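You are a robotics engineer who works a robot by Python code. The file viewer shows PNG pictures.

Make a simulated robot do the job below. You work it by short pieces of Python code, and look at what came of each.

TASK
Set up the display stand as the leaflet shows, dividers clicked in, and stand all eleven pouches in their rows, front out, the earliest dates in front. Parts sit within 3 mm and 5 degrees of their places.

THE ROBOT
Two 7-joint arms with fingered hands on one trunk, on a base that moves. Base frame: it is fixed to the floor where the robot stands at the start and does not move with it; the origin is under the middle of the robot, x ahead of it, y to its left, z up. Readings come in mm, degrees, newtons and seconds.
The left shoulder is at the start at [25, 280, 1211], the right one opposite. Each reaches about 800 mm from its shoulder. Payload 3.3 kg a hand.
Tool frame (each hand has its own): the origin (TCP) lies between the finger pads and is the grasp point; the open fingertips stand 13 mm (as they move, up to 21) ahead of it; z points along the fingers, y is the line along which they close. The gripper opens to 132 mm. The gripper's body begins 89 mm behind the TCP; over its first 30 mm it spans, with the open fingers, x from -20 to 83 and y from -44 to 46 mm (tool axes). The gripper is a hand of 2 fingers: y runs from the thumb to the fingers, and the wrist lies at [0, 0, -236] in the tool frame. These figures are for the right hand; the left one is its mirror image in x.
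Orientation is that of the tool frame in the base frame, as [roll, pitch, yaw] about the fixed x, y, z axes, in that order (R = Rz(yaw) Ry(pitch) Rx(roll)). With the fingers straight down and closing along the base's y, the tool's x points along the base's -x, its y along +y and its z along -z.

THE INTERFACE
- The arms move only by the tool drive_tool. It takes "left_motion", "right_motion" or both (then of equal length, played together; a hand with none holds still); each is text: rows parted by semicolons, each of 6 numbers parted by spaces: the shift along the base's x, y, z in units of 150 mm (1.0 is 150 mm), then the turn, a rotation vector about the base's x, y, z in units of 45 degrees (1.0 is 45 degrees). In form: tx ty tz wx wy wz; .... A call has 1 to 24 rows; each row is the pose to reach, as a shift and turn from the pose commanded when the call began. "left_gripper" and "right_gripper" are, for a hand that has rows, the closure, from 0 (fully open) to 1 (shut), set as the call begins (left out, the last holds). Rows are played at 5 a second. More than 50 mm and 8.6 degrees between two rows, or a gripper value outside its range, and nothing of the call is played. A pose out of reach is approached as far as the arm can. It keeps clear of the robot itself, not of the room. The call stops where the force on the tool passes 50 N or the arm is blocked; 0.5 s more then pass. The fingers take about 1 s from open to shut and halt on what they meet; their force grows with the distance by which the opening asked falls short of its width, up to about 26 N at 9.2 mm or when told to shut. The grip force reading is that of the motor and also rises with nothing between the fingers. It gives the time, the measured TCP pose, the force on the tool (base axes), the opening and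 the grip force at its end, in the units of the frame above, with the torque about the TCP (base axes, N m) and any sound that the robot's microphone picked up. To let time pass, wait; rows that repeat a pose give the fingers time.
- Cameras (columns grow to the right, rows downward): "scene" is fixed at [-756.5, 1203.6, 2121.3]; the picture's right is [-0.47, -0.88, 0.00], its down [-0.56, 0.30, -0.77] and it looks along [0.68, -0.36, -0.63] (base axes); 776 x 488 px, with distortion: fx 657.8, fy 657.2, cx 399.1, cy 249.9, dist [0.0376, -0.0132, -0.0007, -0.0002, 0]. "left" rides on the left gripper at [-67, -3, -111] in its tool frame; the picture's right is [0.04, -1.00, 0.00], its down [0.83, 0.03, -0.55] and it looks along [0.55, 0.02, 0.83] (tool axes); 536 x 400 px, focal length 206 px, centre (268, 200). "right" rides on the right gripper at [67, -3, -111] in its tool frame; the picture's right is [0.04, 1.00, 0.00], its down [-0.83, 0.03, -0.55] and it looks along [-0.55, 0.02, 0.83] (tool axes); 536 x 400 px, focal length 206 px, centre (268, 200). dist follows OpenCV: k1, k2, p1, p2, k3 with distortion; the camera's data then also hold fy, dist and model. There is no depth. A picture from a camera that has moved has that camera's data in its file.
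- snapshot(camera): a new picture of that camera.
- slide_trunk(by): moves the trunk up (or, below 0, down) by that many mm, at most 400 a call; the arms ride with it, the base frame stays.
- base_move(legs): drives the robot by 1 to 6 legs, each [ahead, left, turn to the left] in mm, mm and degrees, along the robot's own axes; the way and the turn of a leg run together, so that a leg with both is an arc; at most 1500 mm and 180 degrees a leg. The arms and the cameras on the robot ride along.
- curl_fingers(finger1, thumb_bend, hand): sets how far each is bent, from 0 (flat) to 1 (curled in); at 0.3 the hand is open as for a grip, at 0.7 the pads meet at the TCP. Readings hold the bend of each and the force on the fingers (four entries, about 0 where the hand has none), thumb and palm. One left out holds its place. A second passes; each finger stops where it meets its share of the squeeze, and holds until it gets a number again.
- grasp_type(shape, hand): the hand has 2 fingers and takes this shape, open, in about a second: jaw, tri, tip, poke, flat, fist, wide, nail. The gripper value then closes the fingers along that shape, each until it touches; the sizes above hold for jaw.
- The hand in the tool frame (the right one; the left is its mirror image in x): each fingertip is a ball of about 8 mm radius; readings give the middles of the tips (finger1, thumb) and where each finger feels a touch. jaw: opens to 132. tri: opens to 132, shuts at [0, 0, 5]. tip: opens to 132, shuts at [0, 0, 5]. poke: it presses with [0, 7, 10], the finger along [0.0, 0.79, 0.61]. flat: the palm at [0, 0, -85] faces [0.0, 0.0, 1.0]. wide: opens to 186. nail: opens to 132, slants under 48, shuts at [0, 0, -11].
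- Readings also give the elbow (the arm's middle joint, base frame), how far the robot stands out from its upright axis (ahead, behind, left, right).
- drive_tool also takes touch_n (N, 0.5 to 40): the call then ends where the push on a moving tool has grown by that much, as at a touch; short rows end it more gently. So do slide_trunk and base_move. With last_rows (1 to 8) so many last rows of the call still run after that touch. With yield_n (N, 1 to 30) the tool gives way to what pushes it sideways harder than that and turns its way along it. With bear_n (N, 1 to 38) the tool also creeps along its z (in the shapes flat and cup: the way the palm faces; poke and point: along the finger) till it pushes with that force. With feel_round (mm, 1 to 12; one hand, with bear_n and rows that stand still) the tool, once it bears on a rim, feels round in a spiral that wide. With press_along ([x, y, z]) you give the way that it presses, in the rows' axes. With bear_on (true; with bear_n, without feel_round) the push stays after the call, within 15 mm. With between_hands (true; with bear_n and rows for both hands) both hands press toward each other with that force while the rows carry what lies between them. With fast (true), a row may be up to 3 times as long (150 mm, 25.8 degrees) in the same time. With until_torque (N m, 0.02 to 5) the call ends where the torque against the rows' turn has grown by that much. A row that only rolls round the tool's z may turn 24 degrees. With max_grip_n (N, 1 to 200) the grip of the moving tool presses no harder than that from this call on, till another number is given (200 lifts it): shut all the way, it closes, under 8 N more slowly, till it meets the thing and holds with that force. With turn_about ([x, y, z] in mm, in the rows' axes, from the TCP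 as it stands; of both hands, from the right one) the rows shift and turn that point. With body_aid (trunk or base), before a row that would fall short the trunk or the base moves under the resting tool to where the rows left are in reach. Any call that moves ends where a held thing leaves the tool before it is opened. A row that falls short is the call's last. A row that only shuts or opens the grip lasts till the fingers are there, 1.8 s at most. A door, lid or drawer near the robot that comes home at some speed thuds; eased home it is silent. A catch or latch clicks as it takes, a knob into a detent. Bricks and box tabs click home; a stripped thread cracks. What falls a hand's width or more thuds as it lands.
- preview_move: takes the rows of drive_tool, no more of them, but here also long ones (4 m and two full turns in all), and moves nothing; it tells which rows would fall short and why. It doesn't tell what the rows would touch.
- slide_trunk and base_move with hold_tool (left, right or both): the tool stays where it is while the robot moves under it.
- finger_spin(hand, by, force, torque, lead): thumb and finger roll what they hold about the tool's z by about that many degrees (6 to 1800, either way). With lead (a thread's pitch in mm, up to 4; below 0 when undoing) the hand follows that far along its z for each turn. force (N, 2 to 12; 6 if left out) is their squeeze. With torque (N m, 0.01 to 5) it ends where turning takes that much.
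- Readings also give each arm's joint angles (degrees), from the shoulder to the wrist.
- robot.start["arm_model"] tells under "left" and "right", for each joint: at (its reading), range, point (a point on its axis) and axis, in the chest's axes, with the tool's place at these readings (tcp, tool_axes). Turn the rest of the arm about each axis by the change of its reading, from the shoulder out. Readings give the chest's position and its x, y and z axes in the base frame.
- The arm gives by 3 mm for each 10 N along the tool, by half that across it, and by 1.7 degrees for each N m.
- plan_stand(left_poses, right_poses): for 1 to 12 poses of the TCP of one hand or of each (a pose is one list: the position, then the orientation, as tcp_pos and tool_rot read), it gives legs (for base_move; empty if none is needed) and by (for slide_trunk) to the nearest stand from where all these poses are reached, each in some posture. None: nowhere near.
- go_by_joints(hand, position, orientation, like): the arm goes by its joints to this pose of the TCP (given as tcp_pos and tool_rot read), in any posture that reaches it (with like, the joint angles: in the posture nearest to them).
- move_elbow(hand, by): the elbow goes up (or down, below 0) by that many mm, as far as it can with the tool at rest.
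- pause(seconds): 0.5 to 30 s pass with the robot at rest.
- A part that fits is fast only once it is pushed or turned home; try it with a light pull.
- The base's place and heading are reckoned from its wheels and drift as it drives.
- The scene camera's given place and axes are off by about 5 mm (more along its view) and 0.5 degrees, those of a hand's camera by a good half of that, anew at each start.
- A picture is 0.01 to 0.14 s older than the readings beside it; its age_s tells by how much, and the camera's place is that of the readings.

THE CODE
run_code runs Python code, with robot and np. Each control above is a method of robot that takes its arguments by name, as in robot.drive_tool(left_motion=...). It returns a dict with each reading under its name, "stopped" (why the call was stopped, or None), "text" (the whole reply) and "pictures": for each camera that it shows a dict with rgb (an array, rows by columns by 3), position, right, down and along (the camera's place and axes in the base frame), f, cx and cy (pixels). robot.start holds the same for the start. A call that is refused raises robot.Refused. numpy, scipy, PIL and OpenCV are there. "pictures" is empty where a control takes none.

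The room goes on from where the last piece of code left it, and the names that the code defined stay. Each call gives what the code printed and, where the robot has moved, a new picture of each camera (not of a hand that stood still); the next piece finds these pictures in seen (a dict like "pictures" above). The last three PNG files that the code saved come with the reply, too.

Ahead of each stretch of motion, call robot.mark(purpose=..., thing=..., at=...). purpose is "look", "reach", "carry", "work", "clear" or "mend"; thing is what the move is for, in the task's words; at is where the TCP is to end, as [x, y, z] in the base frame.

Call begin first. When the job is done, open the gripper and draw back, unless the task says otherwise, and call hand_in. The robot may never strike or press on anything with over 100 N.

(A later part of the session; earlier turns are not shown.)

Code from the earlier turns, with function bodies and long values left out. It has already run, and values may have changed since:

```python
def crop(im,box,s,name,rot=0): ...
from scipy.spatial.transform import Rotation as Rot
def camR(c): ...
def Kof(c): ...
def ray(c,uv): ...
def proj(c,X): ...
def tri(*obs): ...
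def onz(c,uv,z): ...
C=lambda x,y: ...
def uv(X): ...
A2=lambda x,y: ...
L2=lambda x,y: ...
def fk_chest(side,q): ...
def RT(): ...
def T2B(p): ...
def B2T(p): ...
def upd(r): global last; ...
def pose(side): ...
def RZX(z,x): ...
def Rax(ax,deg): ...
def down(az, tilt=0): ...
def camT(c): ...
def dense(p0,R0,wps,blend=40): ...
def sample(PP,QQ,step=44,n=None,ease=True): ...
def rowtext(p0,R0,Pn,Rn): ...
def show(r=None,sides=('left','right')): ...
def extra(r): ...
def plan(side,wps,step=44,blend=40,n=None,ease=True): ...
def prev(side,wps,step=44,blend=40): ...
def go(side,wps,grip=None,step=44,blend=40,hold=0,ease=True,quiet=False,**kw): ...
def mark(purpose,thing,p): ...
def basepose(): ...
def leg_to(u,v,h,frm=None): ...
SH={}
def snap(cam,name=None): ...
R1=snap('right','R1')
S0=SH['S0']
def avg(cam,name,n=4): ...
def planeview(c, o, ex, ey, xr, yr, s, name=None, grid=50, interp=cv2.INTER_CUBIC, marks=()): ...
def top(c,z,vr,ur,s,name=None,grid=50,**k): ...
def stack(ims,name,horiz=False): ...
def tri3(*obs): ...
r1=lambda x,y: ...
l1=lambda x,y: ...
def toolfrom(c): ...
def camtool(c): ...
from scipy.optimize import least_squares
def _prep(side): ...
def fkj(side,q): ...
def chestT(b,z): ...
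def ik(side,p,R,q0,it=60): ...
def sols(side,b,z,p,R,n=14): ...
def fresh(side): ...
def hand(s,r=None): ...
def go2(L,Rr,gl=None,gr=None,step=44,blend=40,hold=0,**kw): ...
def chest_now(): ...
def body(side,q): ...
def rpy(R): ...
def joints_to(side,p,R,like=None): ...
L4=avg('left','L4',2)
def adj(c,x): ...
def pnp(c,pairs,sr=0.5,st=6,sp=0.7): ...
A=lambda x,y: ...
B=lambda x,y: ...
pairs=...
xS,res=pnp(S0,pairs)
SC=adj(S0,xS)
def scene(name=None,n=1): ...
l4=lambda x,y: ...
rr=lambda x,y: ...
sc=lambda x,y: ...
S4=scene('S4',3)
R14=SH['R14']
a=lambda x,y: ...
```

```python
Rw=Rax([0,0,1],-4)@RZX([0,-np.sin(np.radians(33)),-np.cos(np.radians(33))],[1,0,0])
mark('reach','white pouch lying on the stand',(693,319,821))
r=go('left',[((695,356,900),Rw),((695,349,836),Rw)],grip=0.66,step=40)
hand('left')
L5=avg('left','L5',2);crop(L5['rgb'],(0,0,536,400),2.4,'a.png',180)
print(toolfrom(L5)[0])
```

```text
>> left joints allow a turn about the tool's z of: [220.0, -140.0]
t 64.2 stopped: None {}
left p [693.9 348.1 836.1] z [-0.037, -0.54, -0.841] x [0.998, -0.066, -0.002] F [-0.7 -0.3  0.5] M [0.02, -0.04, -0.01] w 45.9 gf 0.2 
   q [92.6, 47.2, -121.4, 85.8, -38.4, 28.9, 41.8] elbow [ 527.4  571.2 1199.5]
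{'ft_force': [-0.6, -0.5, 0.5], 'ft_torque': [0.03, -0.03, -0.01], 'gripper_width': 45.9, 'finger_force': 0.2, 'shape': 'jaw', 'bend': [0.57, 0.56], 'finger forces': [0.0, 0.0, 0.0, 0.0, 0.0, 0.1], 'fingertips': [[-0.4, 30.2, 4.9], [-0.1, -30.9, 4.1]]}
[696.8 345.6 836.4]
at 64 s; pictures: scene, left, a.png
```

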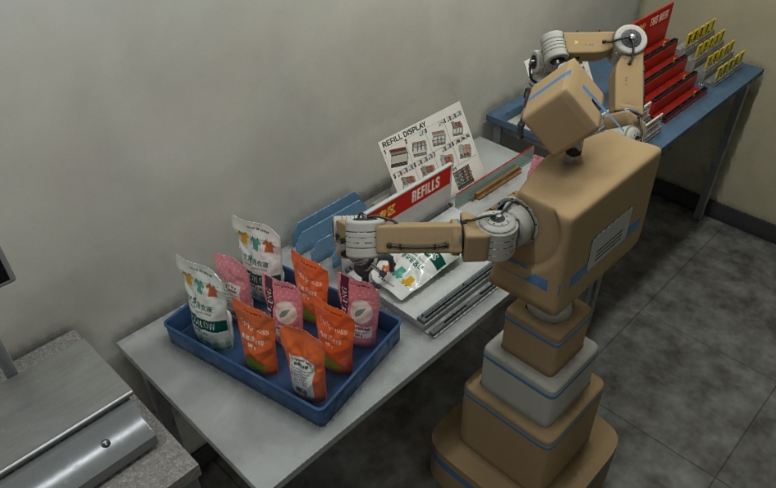

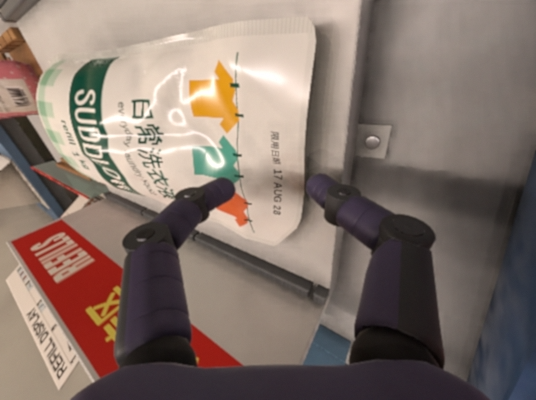

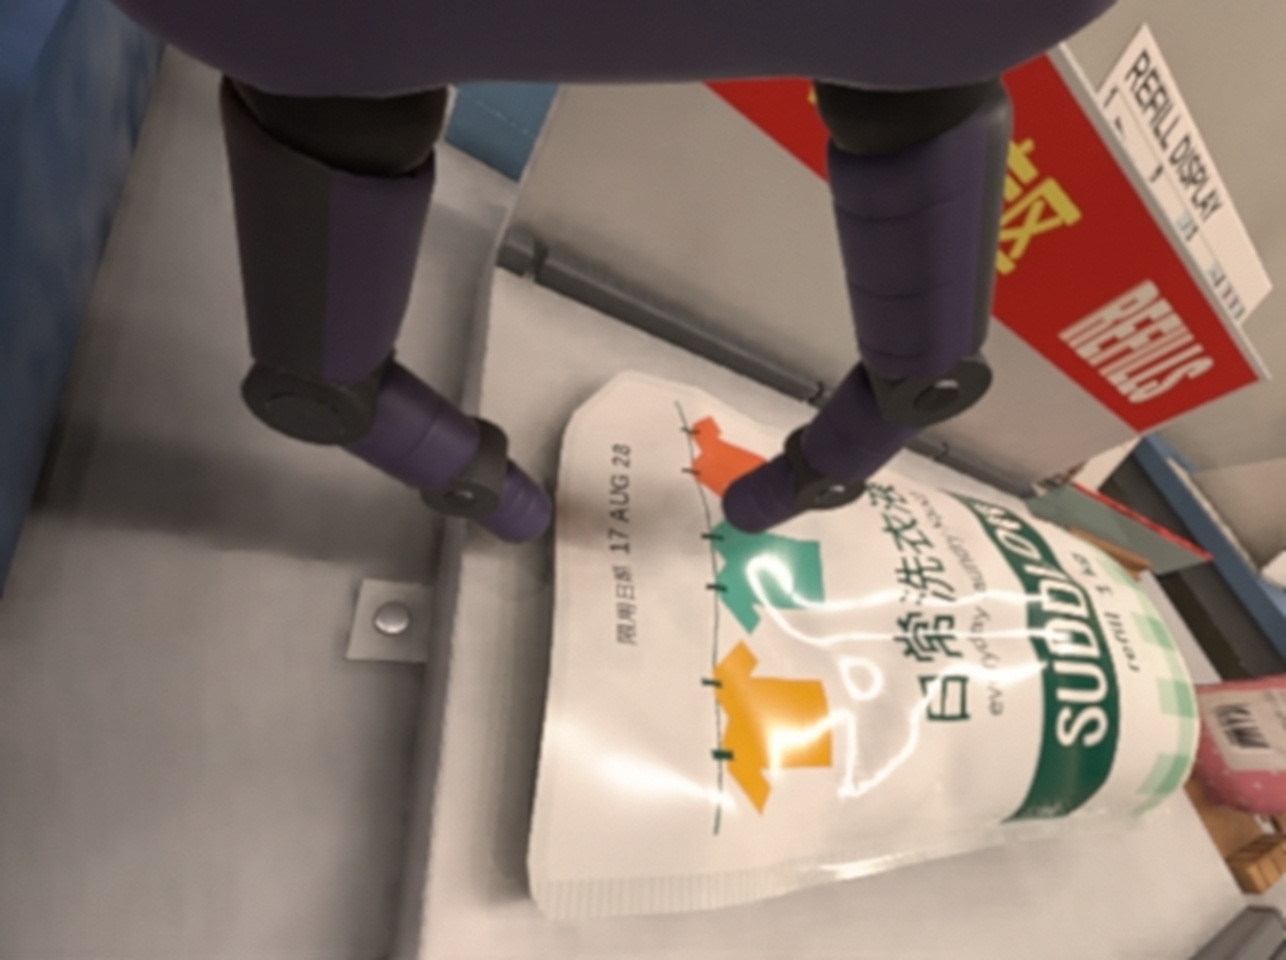

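```python
def rel(side,d,R=None,**kw):
    p,R0=pose(side);return go(side,[(p+np.array(d,float),None if R is None else R@R0)],**kw)
r=rel('left',[0,1,-22],step=4,touch_n=2.0,ease=False)
p,R=pose('left')
r=go('left',[(p+[0,-3,2],None),(p+[-2,-30,2],None)],step=8,blend=2)
hand('left')
L6=avg('left','L6',2);crop(L6['rgb'],(0,0,536,400),2.4,'a.png',180)
```

```text
>> left joints allow a turn about the tool's z of: [220.0, -150.0]
  >> stopped in row 6 (left hand): the force on the tool changed by as much as was asked; the commanded pose now lies on the row's line, as far along as the tool got
t 66.0 stopped: stopped in row 6 (left hand): the force on the tool changed by as much as was asked; the commanded pose now lies on the row's line, as far along as the tool got {}
left p [695.  350.3 819.9] z [-0.037, -0.54, -0.841] x [0.998, -0.066, -0.002] F [ 0.8 -0.6  0.8] M [0.03, -0.03, -0.03] w 44.2 gf 0.1 
   q [90.1, 46.4, -121.5, 83.5, -37.1, 28.9, 40.5] elbow [ 526.5  570.3 1192.4]
  >> left joints allow a turn about the tool's z of: [230.0, -140.0]
t 67.5 stopped: None {}
left p [692.1 319.2 820.8] z [-0.037, -0.54, -0.841] x [0.998, -0.066, -0.002] F [-0.6 -0.1  0.2] M [0.03, -0.01, -0.01] w 45.5 gf 0.2 
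   q [89.2, 44.3, -119.2, 86.4, -37.1, 25.1, 44.2] elbow [ 534.6  557.8 1187.2]
{'ft_force': [-0.5, -0.3, 0.2], 'ft_torque': [0.03, 0.0, -0.01], 'gripper_width': 45.5, 'finger_force': 0.2, 'shape': 'jaw', 'bend': [0.57, 0.56], 'finger forces': [0.1, 0.1, 0.1, 0.0, 0.0, 0.1], 'fingertips': [[-0.4, 30.2, 4.9], [0.5, -31.4, 4.9]]}
at 68 s; pictures: scene, left, a.png
```

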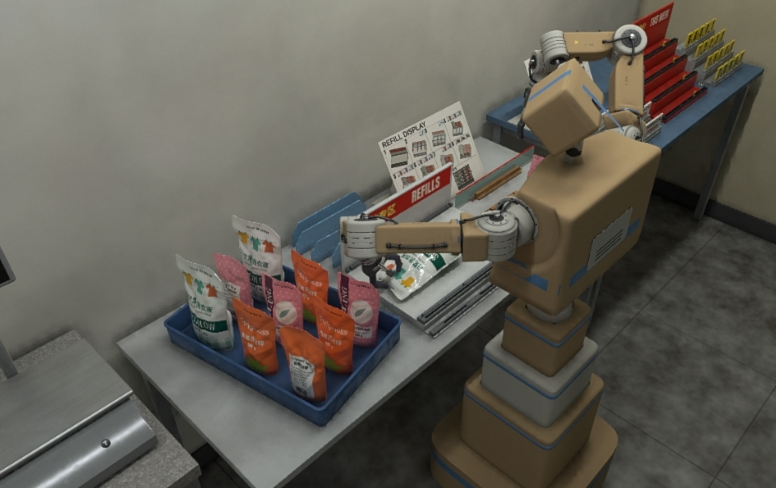

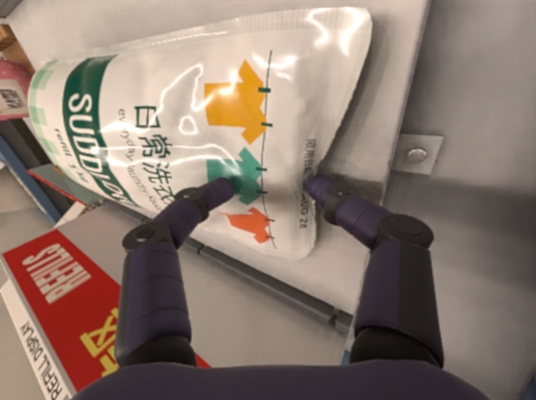

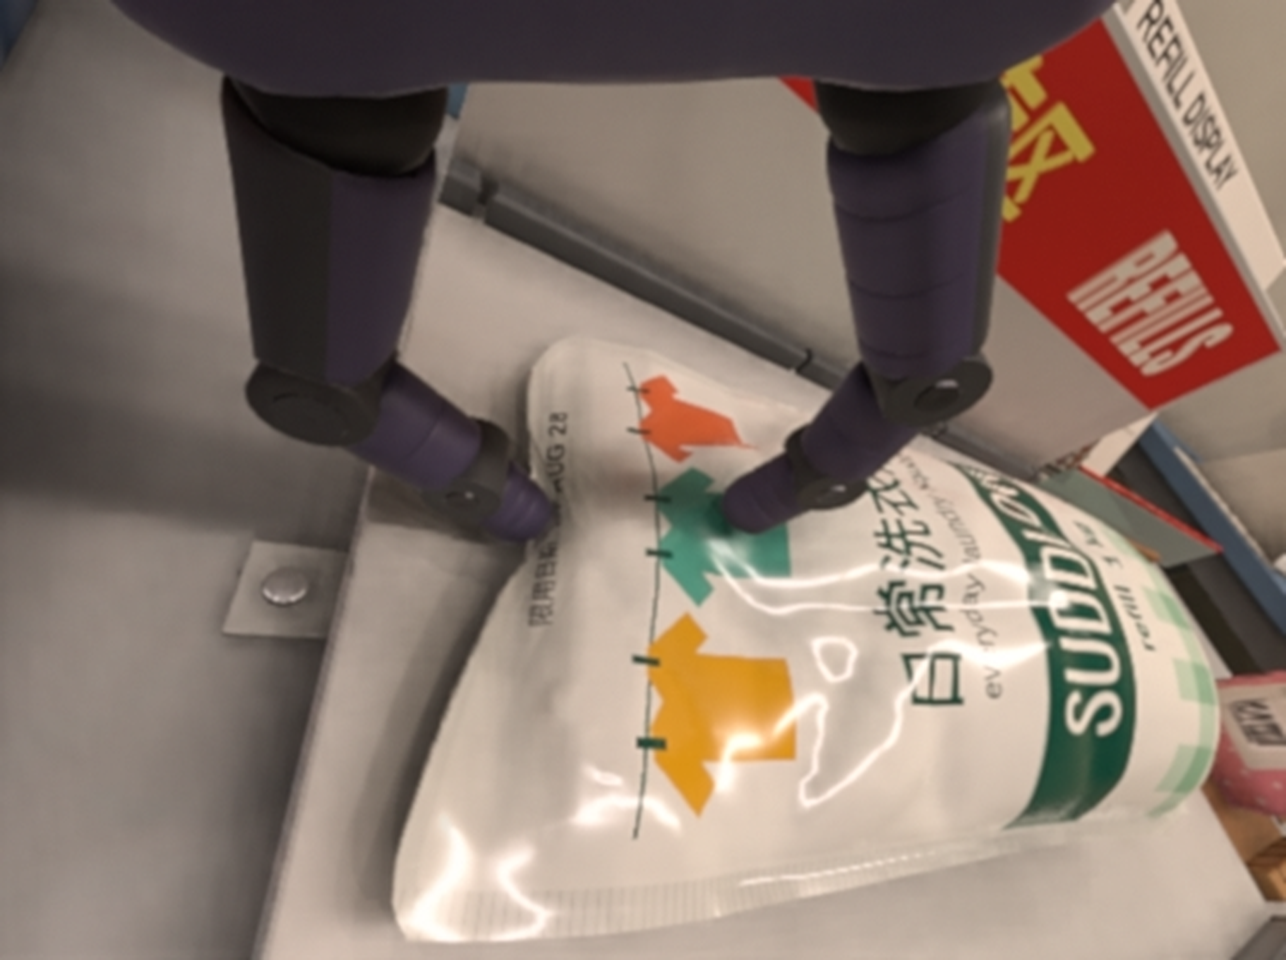

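```python
print(L4['position'],L5['position'],L6['position'])
stack([top(c,805,(390,270),(790,590),4.0,grid=10) for c in (L4,L5,L6)],'a.png',True)
```

```text
[ 631.   403.2 1186.9] [633.8 413.2 927.4] [632.6 386.4 914.1]
at 68 s; pictures: a.png
```

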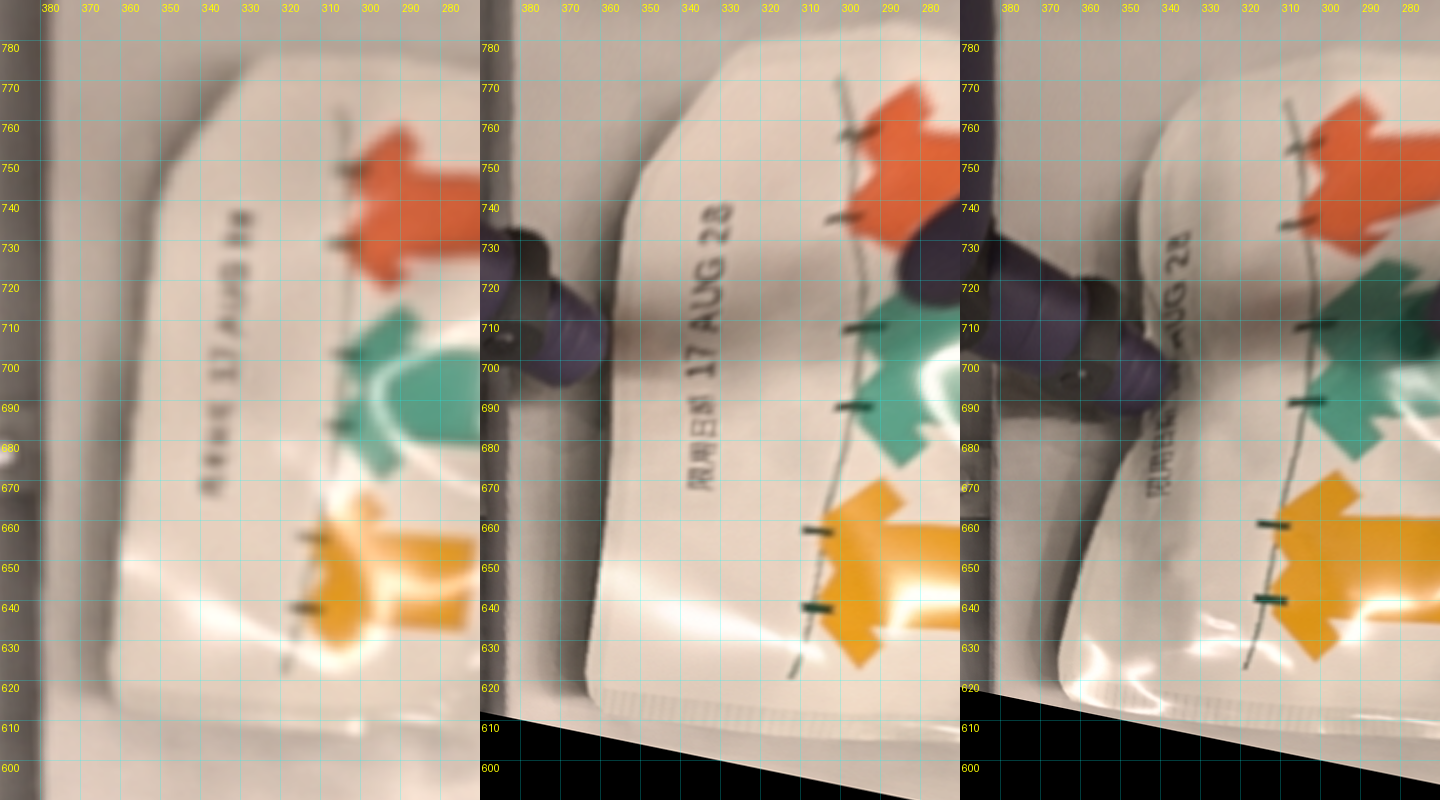

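```python
p,R=pose('left');tip=p+R@np.array([0,-30.5,5.]);print(tip)
Rw2=Rax([0,0,1],-4)@RZX([0,-np.sin(np.radians(15)),-np.cos(np.radians(15))],[1,0,0])
p2=tip+[0,-2,0.5]-Rw2@np.array([0,-30.5,5.]);print(p2)
r=go('left',[(p2,Rw2)],step=30)
r=go('left',[(pose('left')[0],None)],grip=1.0,hold=5,max_grip_n=22)
hand('left')
L7=snap('left','L7');crop(L7['rgb'],(0,0,536,400),2.4,'a.png',180)
```

```text
[693.6 342.1 800.1]
[691.6 312.  813.3]
  >> left joints allow a turn about the tool's z of: [240.0, -130.0]
t 69.0 stopped: None {}
left p [692.8 313.3 816.7] z [-0.018, -0.265, -0.964] x [0.998, -0.068, 0.0] F [1.4 2.4 4.3] M [-0.14, -0.01, -0.01] w 44.0 gf 0.0 
   q [94.3, 34.1, -120.2, 91.7, -48.8, 10.5, 55.2] elbow [ 566.2  517.9 1209.1]
  >> left joints allow a turn about the tool's z of: [240.0, -130.0]
t 70.7 stopped: None {}
left p [692.9 313.6 815.6] z [-0.02, -0.261, -0.965] x [0.998, -0.07, -0.002] F [0.3 1.9 5.1] M [-0.15, -0.0, 0.03] w 16.0 gf 16.1 
   q [94.2, 33.9, -120.2, 91.5, -48.9, 10.6, 55.2] elbow [ 563.5  518.8 1211.6]
{'ft_force': [-0.3, 1.9, 5.1], 'mean force': [0.26, 1.4, 5.39], 'ft_torque': [-0.14, -0.05, 0.03], 'gripper_width': 16.0, 'finger_force': 16.1, 'shape': 'jaw', 'bend': [0.6, 0.69], 'finger forces': [0.0, 0.0, 0.0, 0.0, 0.1, 0.1], 'fingertips': [[-0.4, 24.5, 5.8], [0.1, -11.5, 6.2]]}
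at 71 s; pictures: scene, left, a.png
```

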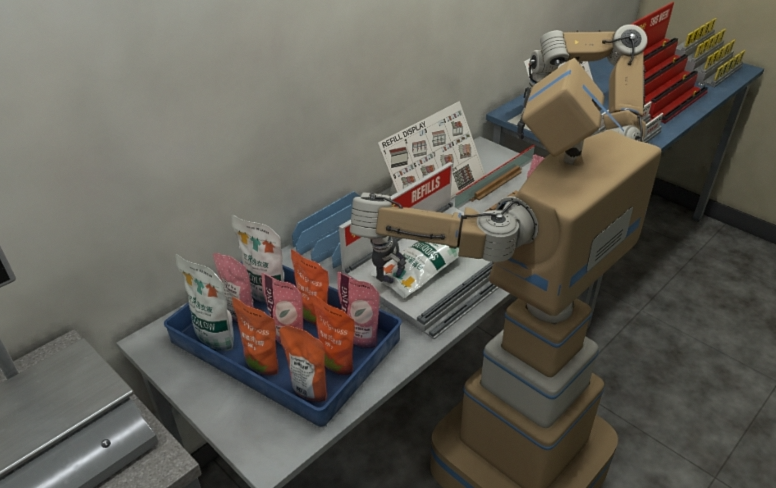

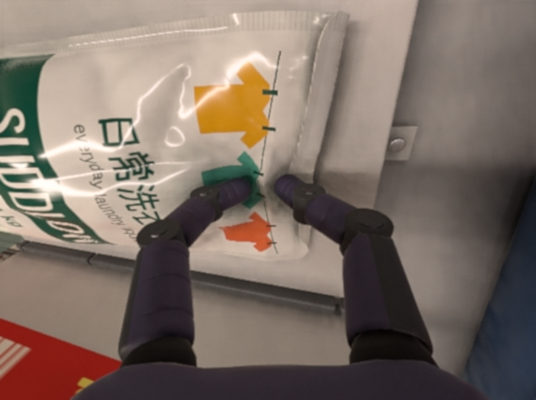

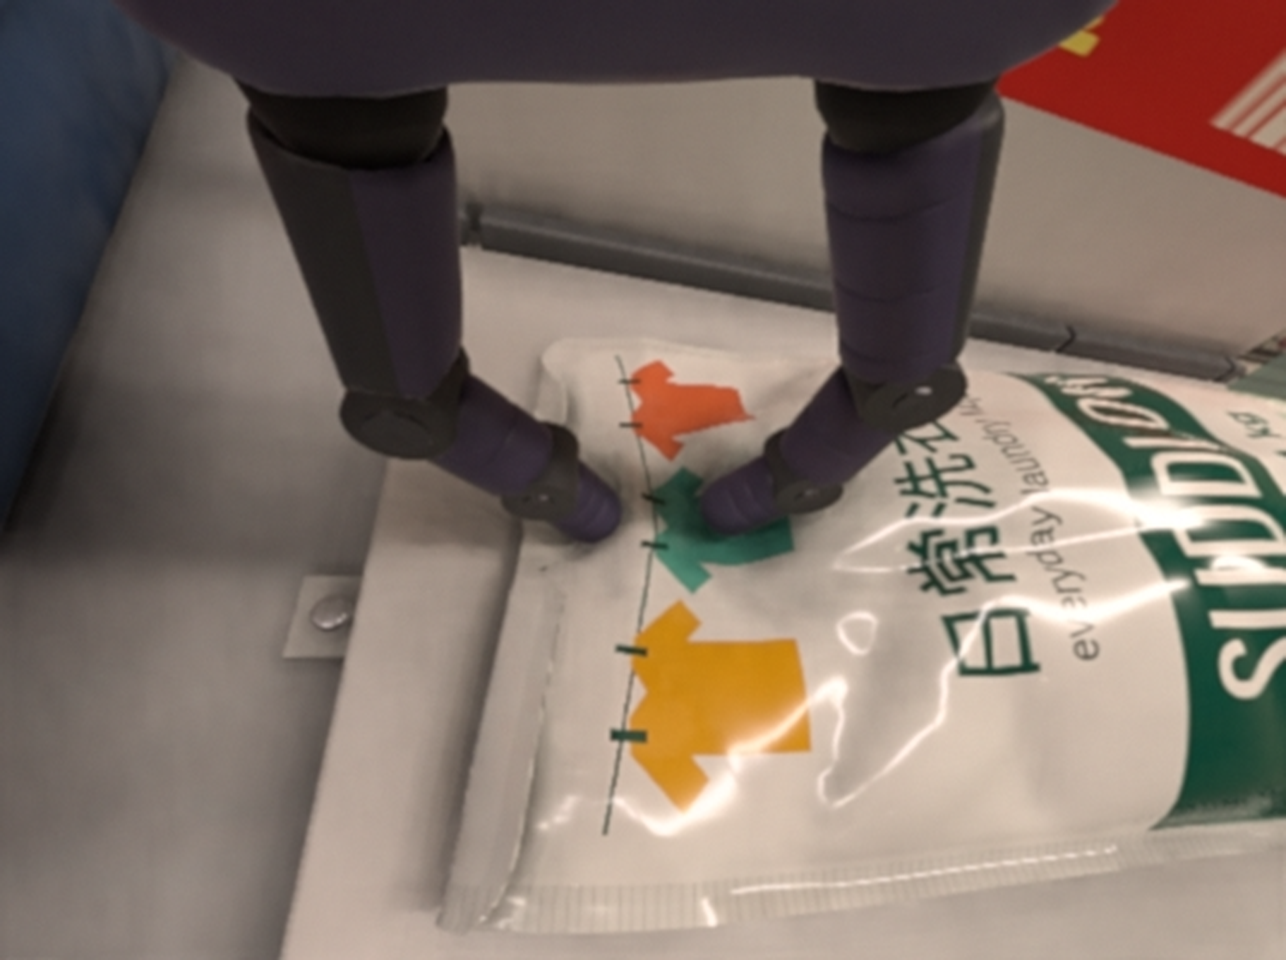

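```python
r=upd(robot.pause(seconds=0.5));hand('left')
L7=snap('left','L7');crop(L7['rgb'],(120,0,436,300),3.6,'a.png',180)
```

```text
{'ft_force': [-0.5, 0.6, 4.1], 'mean force': [-0.69, -0.12, 3.05], 'ft_torque': [-0.03, 0.0, -0.01], 'gripper_width': 10.6, 'finger_force': 22.1, 'shape': 'jaw', 'bend': [0.68, 0.72], 'finger forces': [0.0, 0.0, 0.0, 0.0, 0.0, 0.1], 'fingertips': [[0.5, 14.3, 3.1], [-0.3, -4.2, 2.8]]}
at 73 s; pictures: scene, left, a.png
```

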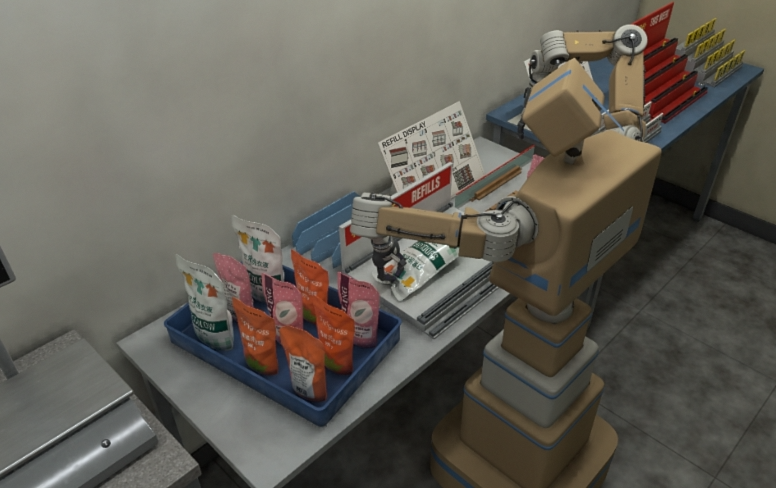

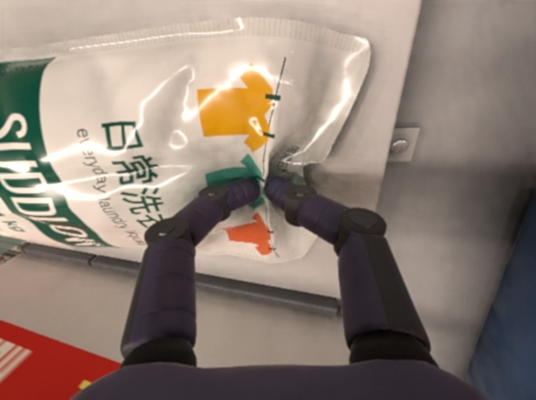

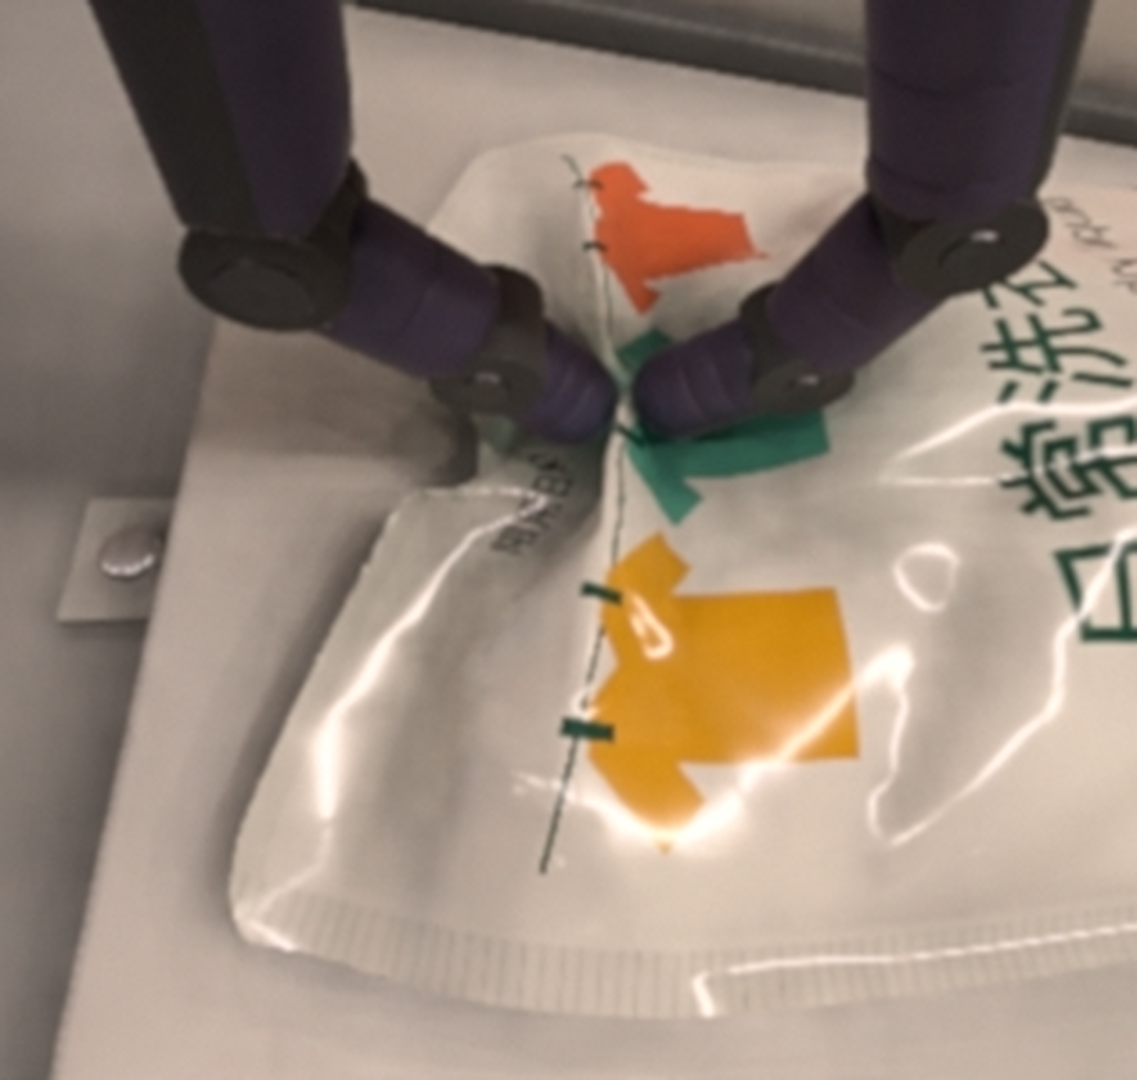

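```python
mark('carry','white pouch off the stand',(790,438,1000))
p,R=pose('left')
r=go('left',[(p+[1,15,25],None),(p+[3,40,55],None)],step=10,hold=2,blend=10)
hand('left')
L8=snap('left','L8');crop(L8['rgb'],(0,0,536,400),2.4,'a.png',180)
```

```text
>> left joints allow a turn about the tool's z of: [230.0, -130.0]
  >> stopped in row 5 (left hand): the held thing left the tool; the commanded pose is now the measured one
t 74.5 stopped: stopped in row 5 (left hand): the held thing left the tool; the commanded pose is now the measured one {}
left p [693.2 322.6 832.1] z [-0.023, -0.261, -0.965] x [0.998, -0.07, -0.005] F [-0.5  0.3  0.2] M [0.01, -0.01, 0.0] w 0.1 gf 0.1 
   q [96.5, 36.1, -119.6, 93.0, -51.1, 12.0, 54.5] elbow [ 560.1  527.  1218.8]
{'ft_force': [-0.6, 0.1, 0.2], 'ft_torque': [0.01, -0.01, 0.0], 'gripper_width': 0.1, 'finger_force': 0.1, 'shape': 'jaw', 'bend': [0.68, 0.7], 'finger forces': [0.0, 0.1, 0.0, 0.0, 0.1, 0.0], 'fingertips': [[-0.9, 12.4, 5.7], [-0.8, -4.3, 3.6]]}
at 75 s; pictures: scene, left, a.png
```

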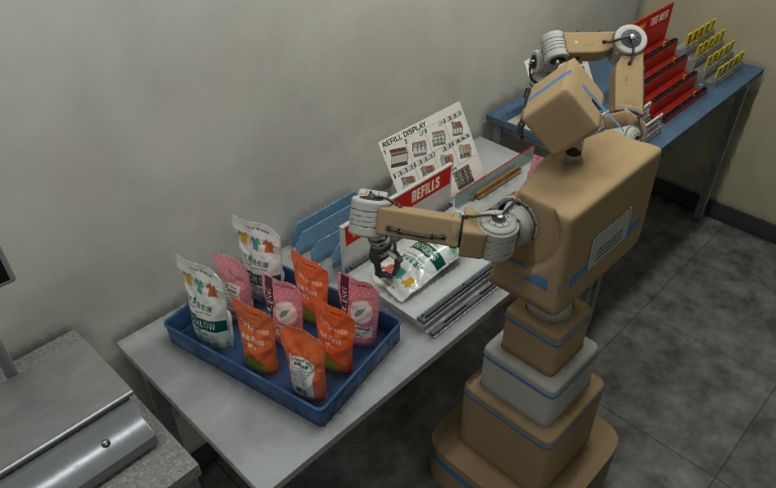

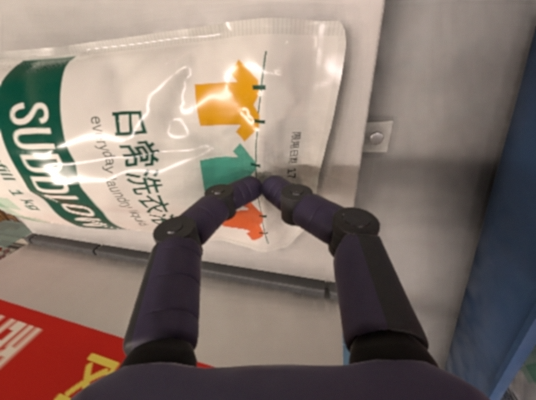

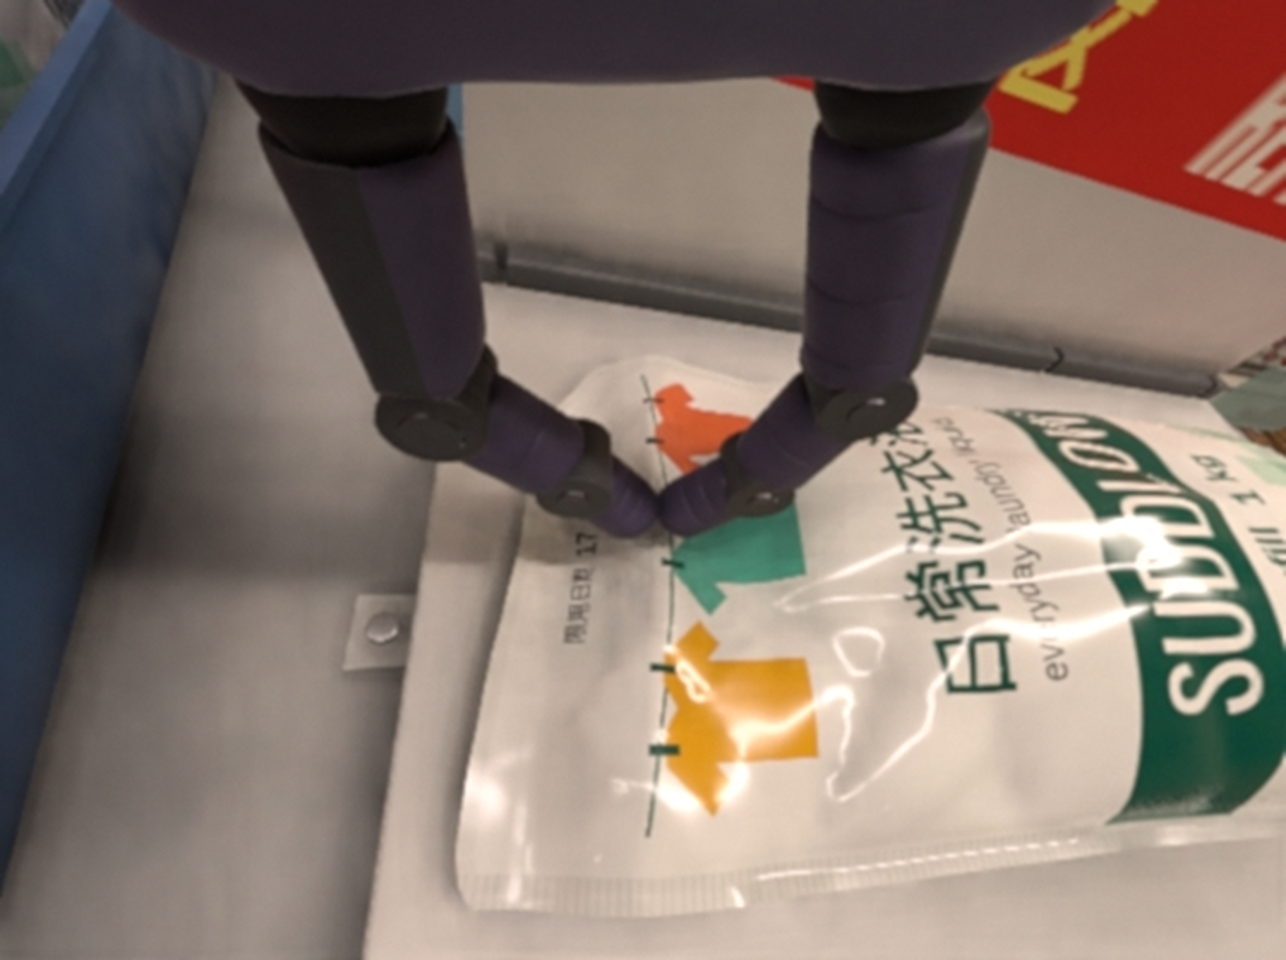

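```python
mark('mend','white pouch',(694,350,803))
r=go('left',[((691,306,812),None)],step=20)
p,R=pose('left')
rows='; '.join(['0 0 0 0 0 0']*4+[' '.join('%.4f'%x for x in np.r_[RT()@np.array([3,46,0])*t/150,0,0,0]) for t in np.linspace(.1,1,10)])
r=upd(robot.drive_tool(left_motion=rows,bear_n=15,press_along=[0,0,-1]));extra(r);show(r,('left',));hand('left')
L8=snap('left','L8');crop(L8['rgb'],(0,0,536,400),2.4,'a.png',180)
```

```text
>> left joints allow a turn about the tool's z of: [240.0, -130.0]
t 75.4 stopped: None {}
left p [690.9 308.4 815. ] z [-0.022, -0.26, -0.965] x [0.998, -0.07, -0.003] F [0.5 2.7 2.9] M [-0.01, 0.04, -0.02] w 0.1 gf 21.9 
   q [93.4, 33.5, -119.2, 91.6, -49.6, 9.9, 55.5] elbow [ 565.6  513.6 1207.3]
  >> left joints allow a turn about the tool's z of: [230.0, -140.0]
t 78.6 stopped: None {}
left p [695.6 347.7 805.6] z [-0.015, -0.275, -0.961] x [0.997, -0.071, 0.005] F [ 1.5 -6.  14.7] M [-0.25, -0.01, 0.02] w 0.1 gf 21.7 
   q [92.2, 38.5, -120.7, 88.2, -47.9, 12.4, 47.7] elbow [ 548.4  537.5 1199.4]
{'ft_force': [3.3, -5.2, 14.7], 'ft_torque': [-0.23, -0.09, 0.02], 'gripper_width': 0.1, 'finger_force': 21.7, 'shape': 'jaw', 'bend': [0.69, 0.7], 'finger forces': [0.0, 0.0, 0.1, 0.0, 0.0, 0.0], 'fingertips': [[-0.2, 9.9, 4.9], [-0.5, -0.8, 3.6]]}
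at 79 s; pictures: scene, left, a.png
```

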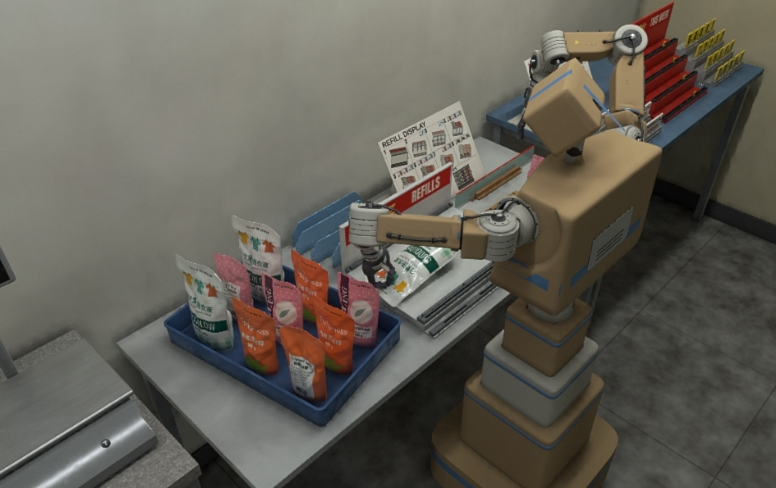

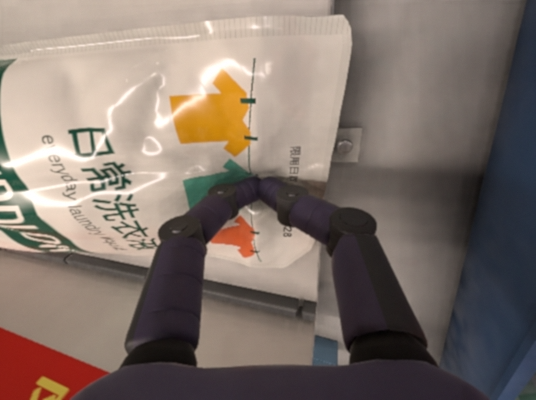

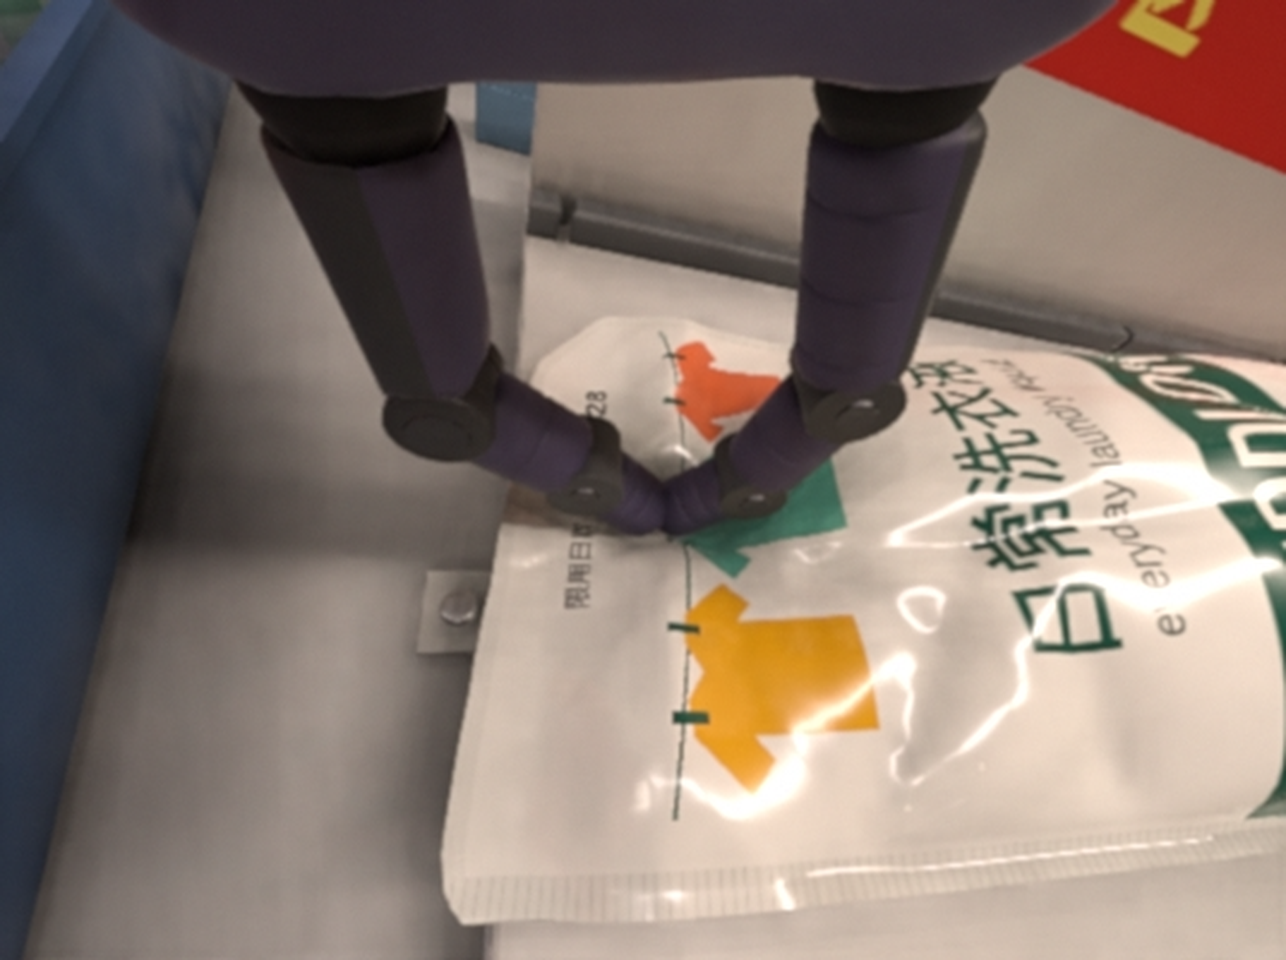

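```python
rows='; '.join([' '.join('%.4f'%x for x in np.r_[RT()@np.array([1,25,0])*t/150,0,0,0]) for t in np.linspace(1/6,1,6)])
r=upd(robot.drive_tool(left_motion=rows,bear_n=15,press_along=[0,0,-1]));extra(r);show(r,('left',))
p,R=pose('left')
mark('reach','white pouch lying on the stand',(696,385,812))
r=go('left',[(p+[0,2,28],None)],step=20)
r=go('left',[((697,408,838),Rw)],grip=0.62,step=25)
hand('left')
L9=avg('left','L9',2);crop(L9['rgb'],(0,0,536,400),2.4,'a.png',180)
top(L9,803,(500,300),(800,600),4,'b.png',grid=10)
```

```text
>> left joints allow a turn about the tool's z of: [220.0, -140.0]
t 80.4 stopped: None {}
left p [697.1 373.6 803.1] z [-0.016, -0.274, -0.962] x [0.998, -0.07, 0.003] F [ 1.3 -5.6 13.9] M [-0.25, -0.0, 0.03] w 0.1 gf 22.2 
   q [92.6, 41.2, -121.5, 86.8, -48.1, 14.1, 44.1] elbow [ 545.6  548.8 1202.7]
  >> left joints allow a turn about the tool's z of: [220.0, -140.0]
t 81.2 stopped: None {}
left p [693.9 378.  825.8] z [-0.019, -0.265, -0.964] x [0.998, -0.07, 0.0] F [-1.  -5.  -0.2] M [-0.06, -0.01, -0.01] w 0.1 gf 22.2 
   q [95.9, 43.0, -120.7, 90.3, -51.5, 14.1, 45.3] elbow [ 538.3  555.1 1215. ]
  >> left joints allow a turn about the tool's z of: [210.0, -160.0]
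t 82.9 stopped: None {}
left p [698.9 407.8 839.7] z [-0.034, -0.538, -0.842] x [0.998, -0.066, 0.002] F [-1.3 -4.9  5.9] M [0.37, -0.0, -0.01] w 48.4 gf 0.2 
   q [92.0, 51.3, -119.9, 77.5, -45.2, 35.7, 30.3] elbow [ 513.3  587.5 1201.4]
{'ft_force': [0.3, -5.1, 5.9], 'ft_torque': [0.35, 0.11, -0.01], 'gripper_width': 48.4, 'finger_force': 0.2, 'shape': 'jaw', 'bend': [0.55, 0.56], 'finger forces': [0.0, 0.1, 0.0, 0.1, 8.0, 0.1], 'fingertips': [[0.2, 33.0, 5.2], [-0.7, -29.7, 3.8]], 'touch': [None, [-0.9, -56.4, -30.1]]}
at 83 s; pictures: scene, left, a.png, b.png
```

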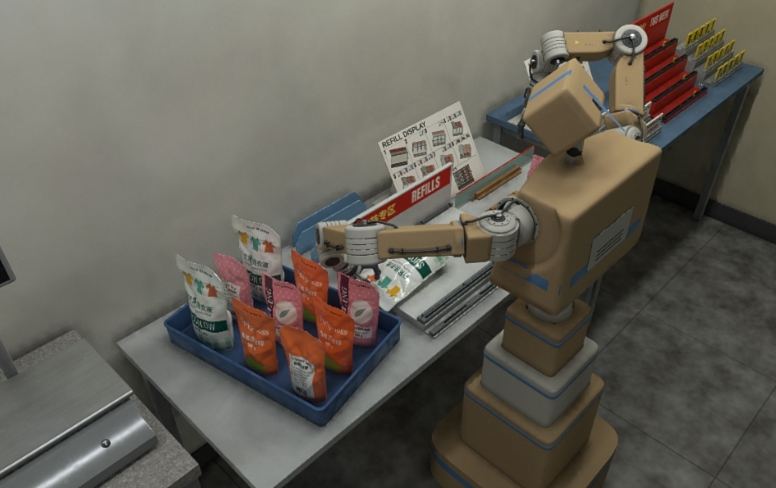

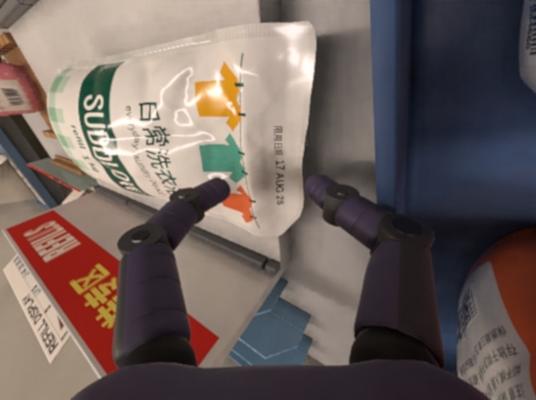

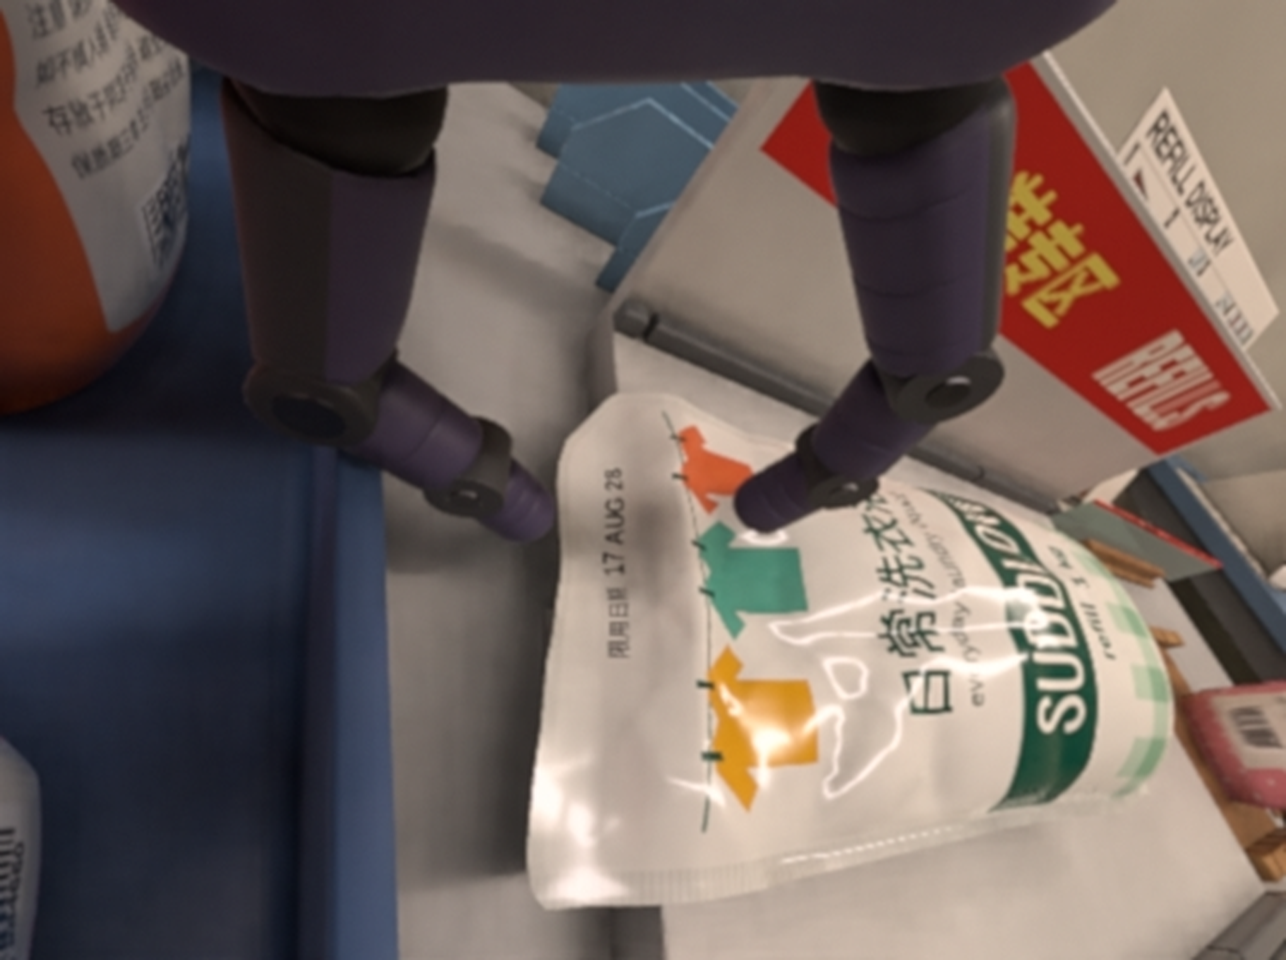

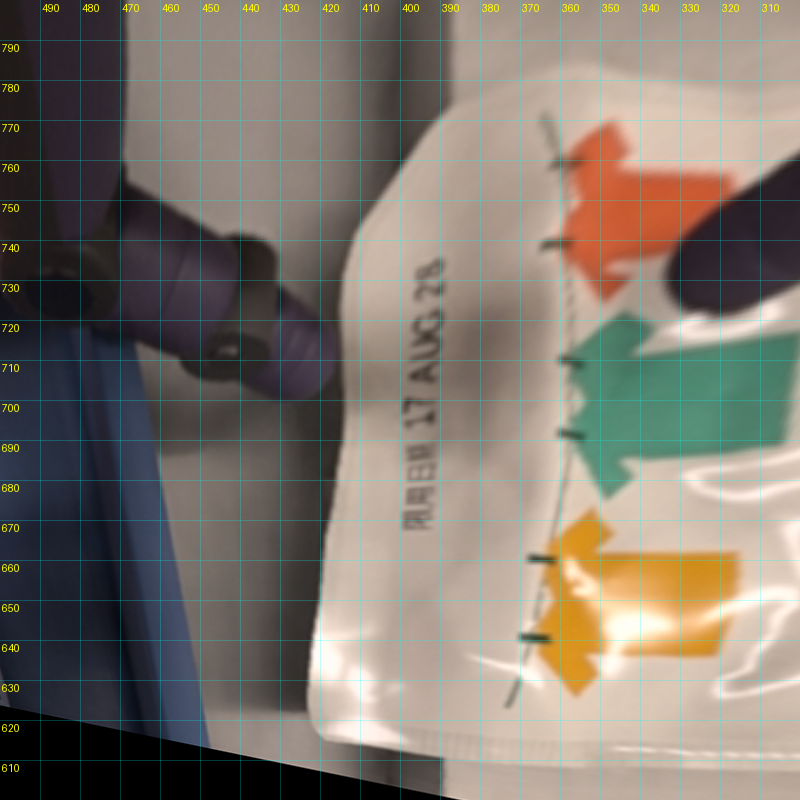

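```python
TB=np.array([0,-32.,5.])
def ball(b,yaw,tilt=33):
    R=Rax([0,0,1],-4+yaw)@RZX([0,-np.sin(np.radians(tilt)),-np.cos(np.radians(tilt))],[1,0,0]);return np.array(b,float)-R@TB,R
w1=[ball((698,428,827),4),ball((694,428,824),35),ball((692,428,812),58),ball((692,426,790),58)]
w2=[ball((693,413,789),48),ball((694,403,790),25),ball((696,399,792),0)]
prev('left',w1+w2,step=30,blend=8)
r=go('left',w1[:1],step=30)
r=go('left',w1[1:],step=36,blend=10,touch_n=5)
hand('left')
c=snap('left','L10');crop(c['rgb'],(0,0,536,400),2.4,'a.png',180)
```

```text
rows 25
24 rows: every row is in reach
left fingertips at the last pose, as now bent (base frame): [[550.0, 544.0, 826.0], [537.0, 596.0, 792.0]]
  >> left joints allow a turn about the tool's z of: [220.0, -150.0]
t 83.7 stopped: None {}
left p [695.2 407.9 845.5] z [-0.007, -0.549, -0.836] x [1.0, -0.005, -0.005] F [ 0.4 -0.8  0. ] M [-0.02, 0.02, 0.0] w 53.0 gf 0.2 
   q [92.0, 54.2, -117.7, 81.4, -45.2, 33.1, 34.3] elbow [ 496.1  595.2 1198.6]
  >> left joints allow a turn about the tool's z of: [260.0, -90.0]
t 86.9 stopped: None {}
left p [712.4 410.2 812.4] z [0.438, -0.314, -0.842] x [0.582, 0.813, 0.0] F [ 0.5 -1.2  1.4] M [0.03, 0.04, 0.1] w 49.8 gf 0.2 
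   q [78.1, 65.6, -109.2, 107.8, -27.6, -14.4, 85.6] elbow [ 447.9  627.3 1169.8]
{'ft_force': [0.9, -1.0, 1.4], 'ft_torque': [0.02, 0.05, 0.1], 'gripper_width': 49.8, 'finger_force': 0.2, 'shape': 'jaw', 'bend': [0.55, 0.55], 'finger forces': [0.0, 0.0, 0.0, 0.0, 2.1, 0.0], 'fingertips': [[0.2, 33.0, 5.2], [-0.2, -34.1, 5.4]], 'touch': [None, [7.1, -54.0, -61.9]]}
at 87 s; pictures: scene, left, a.png
```

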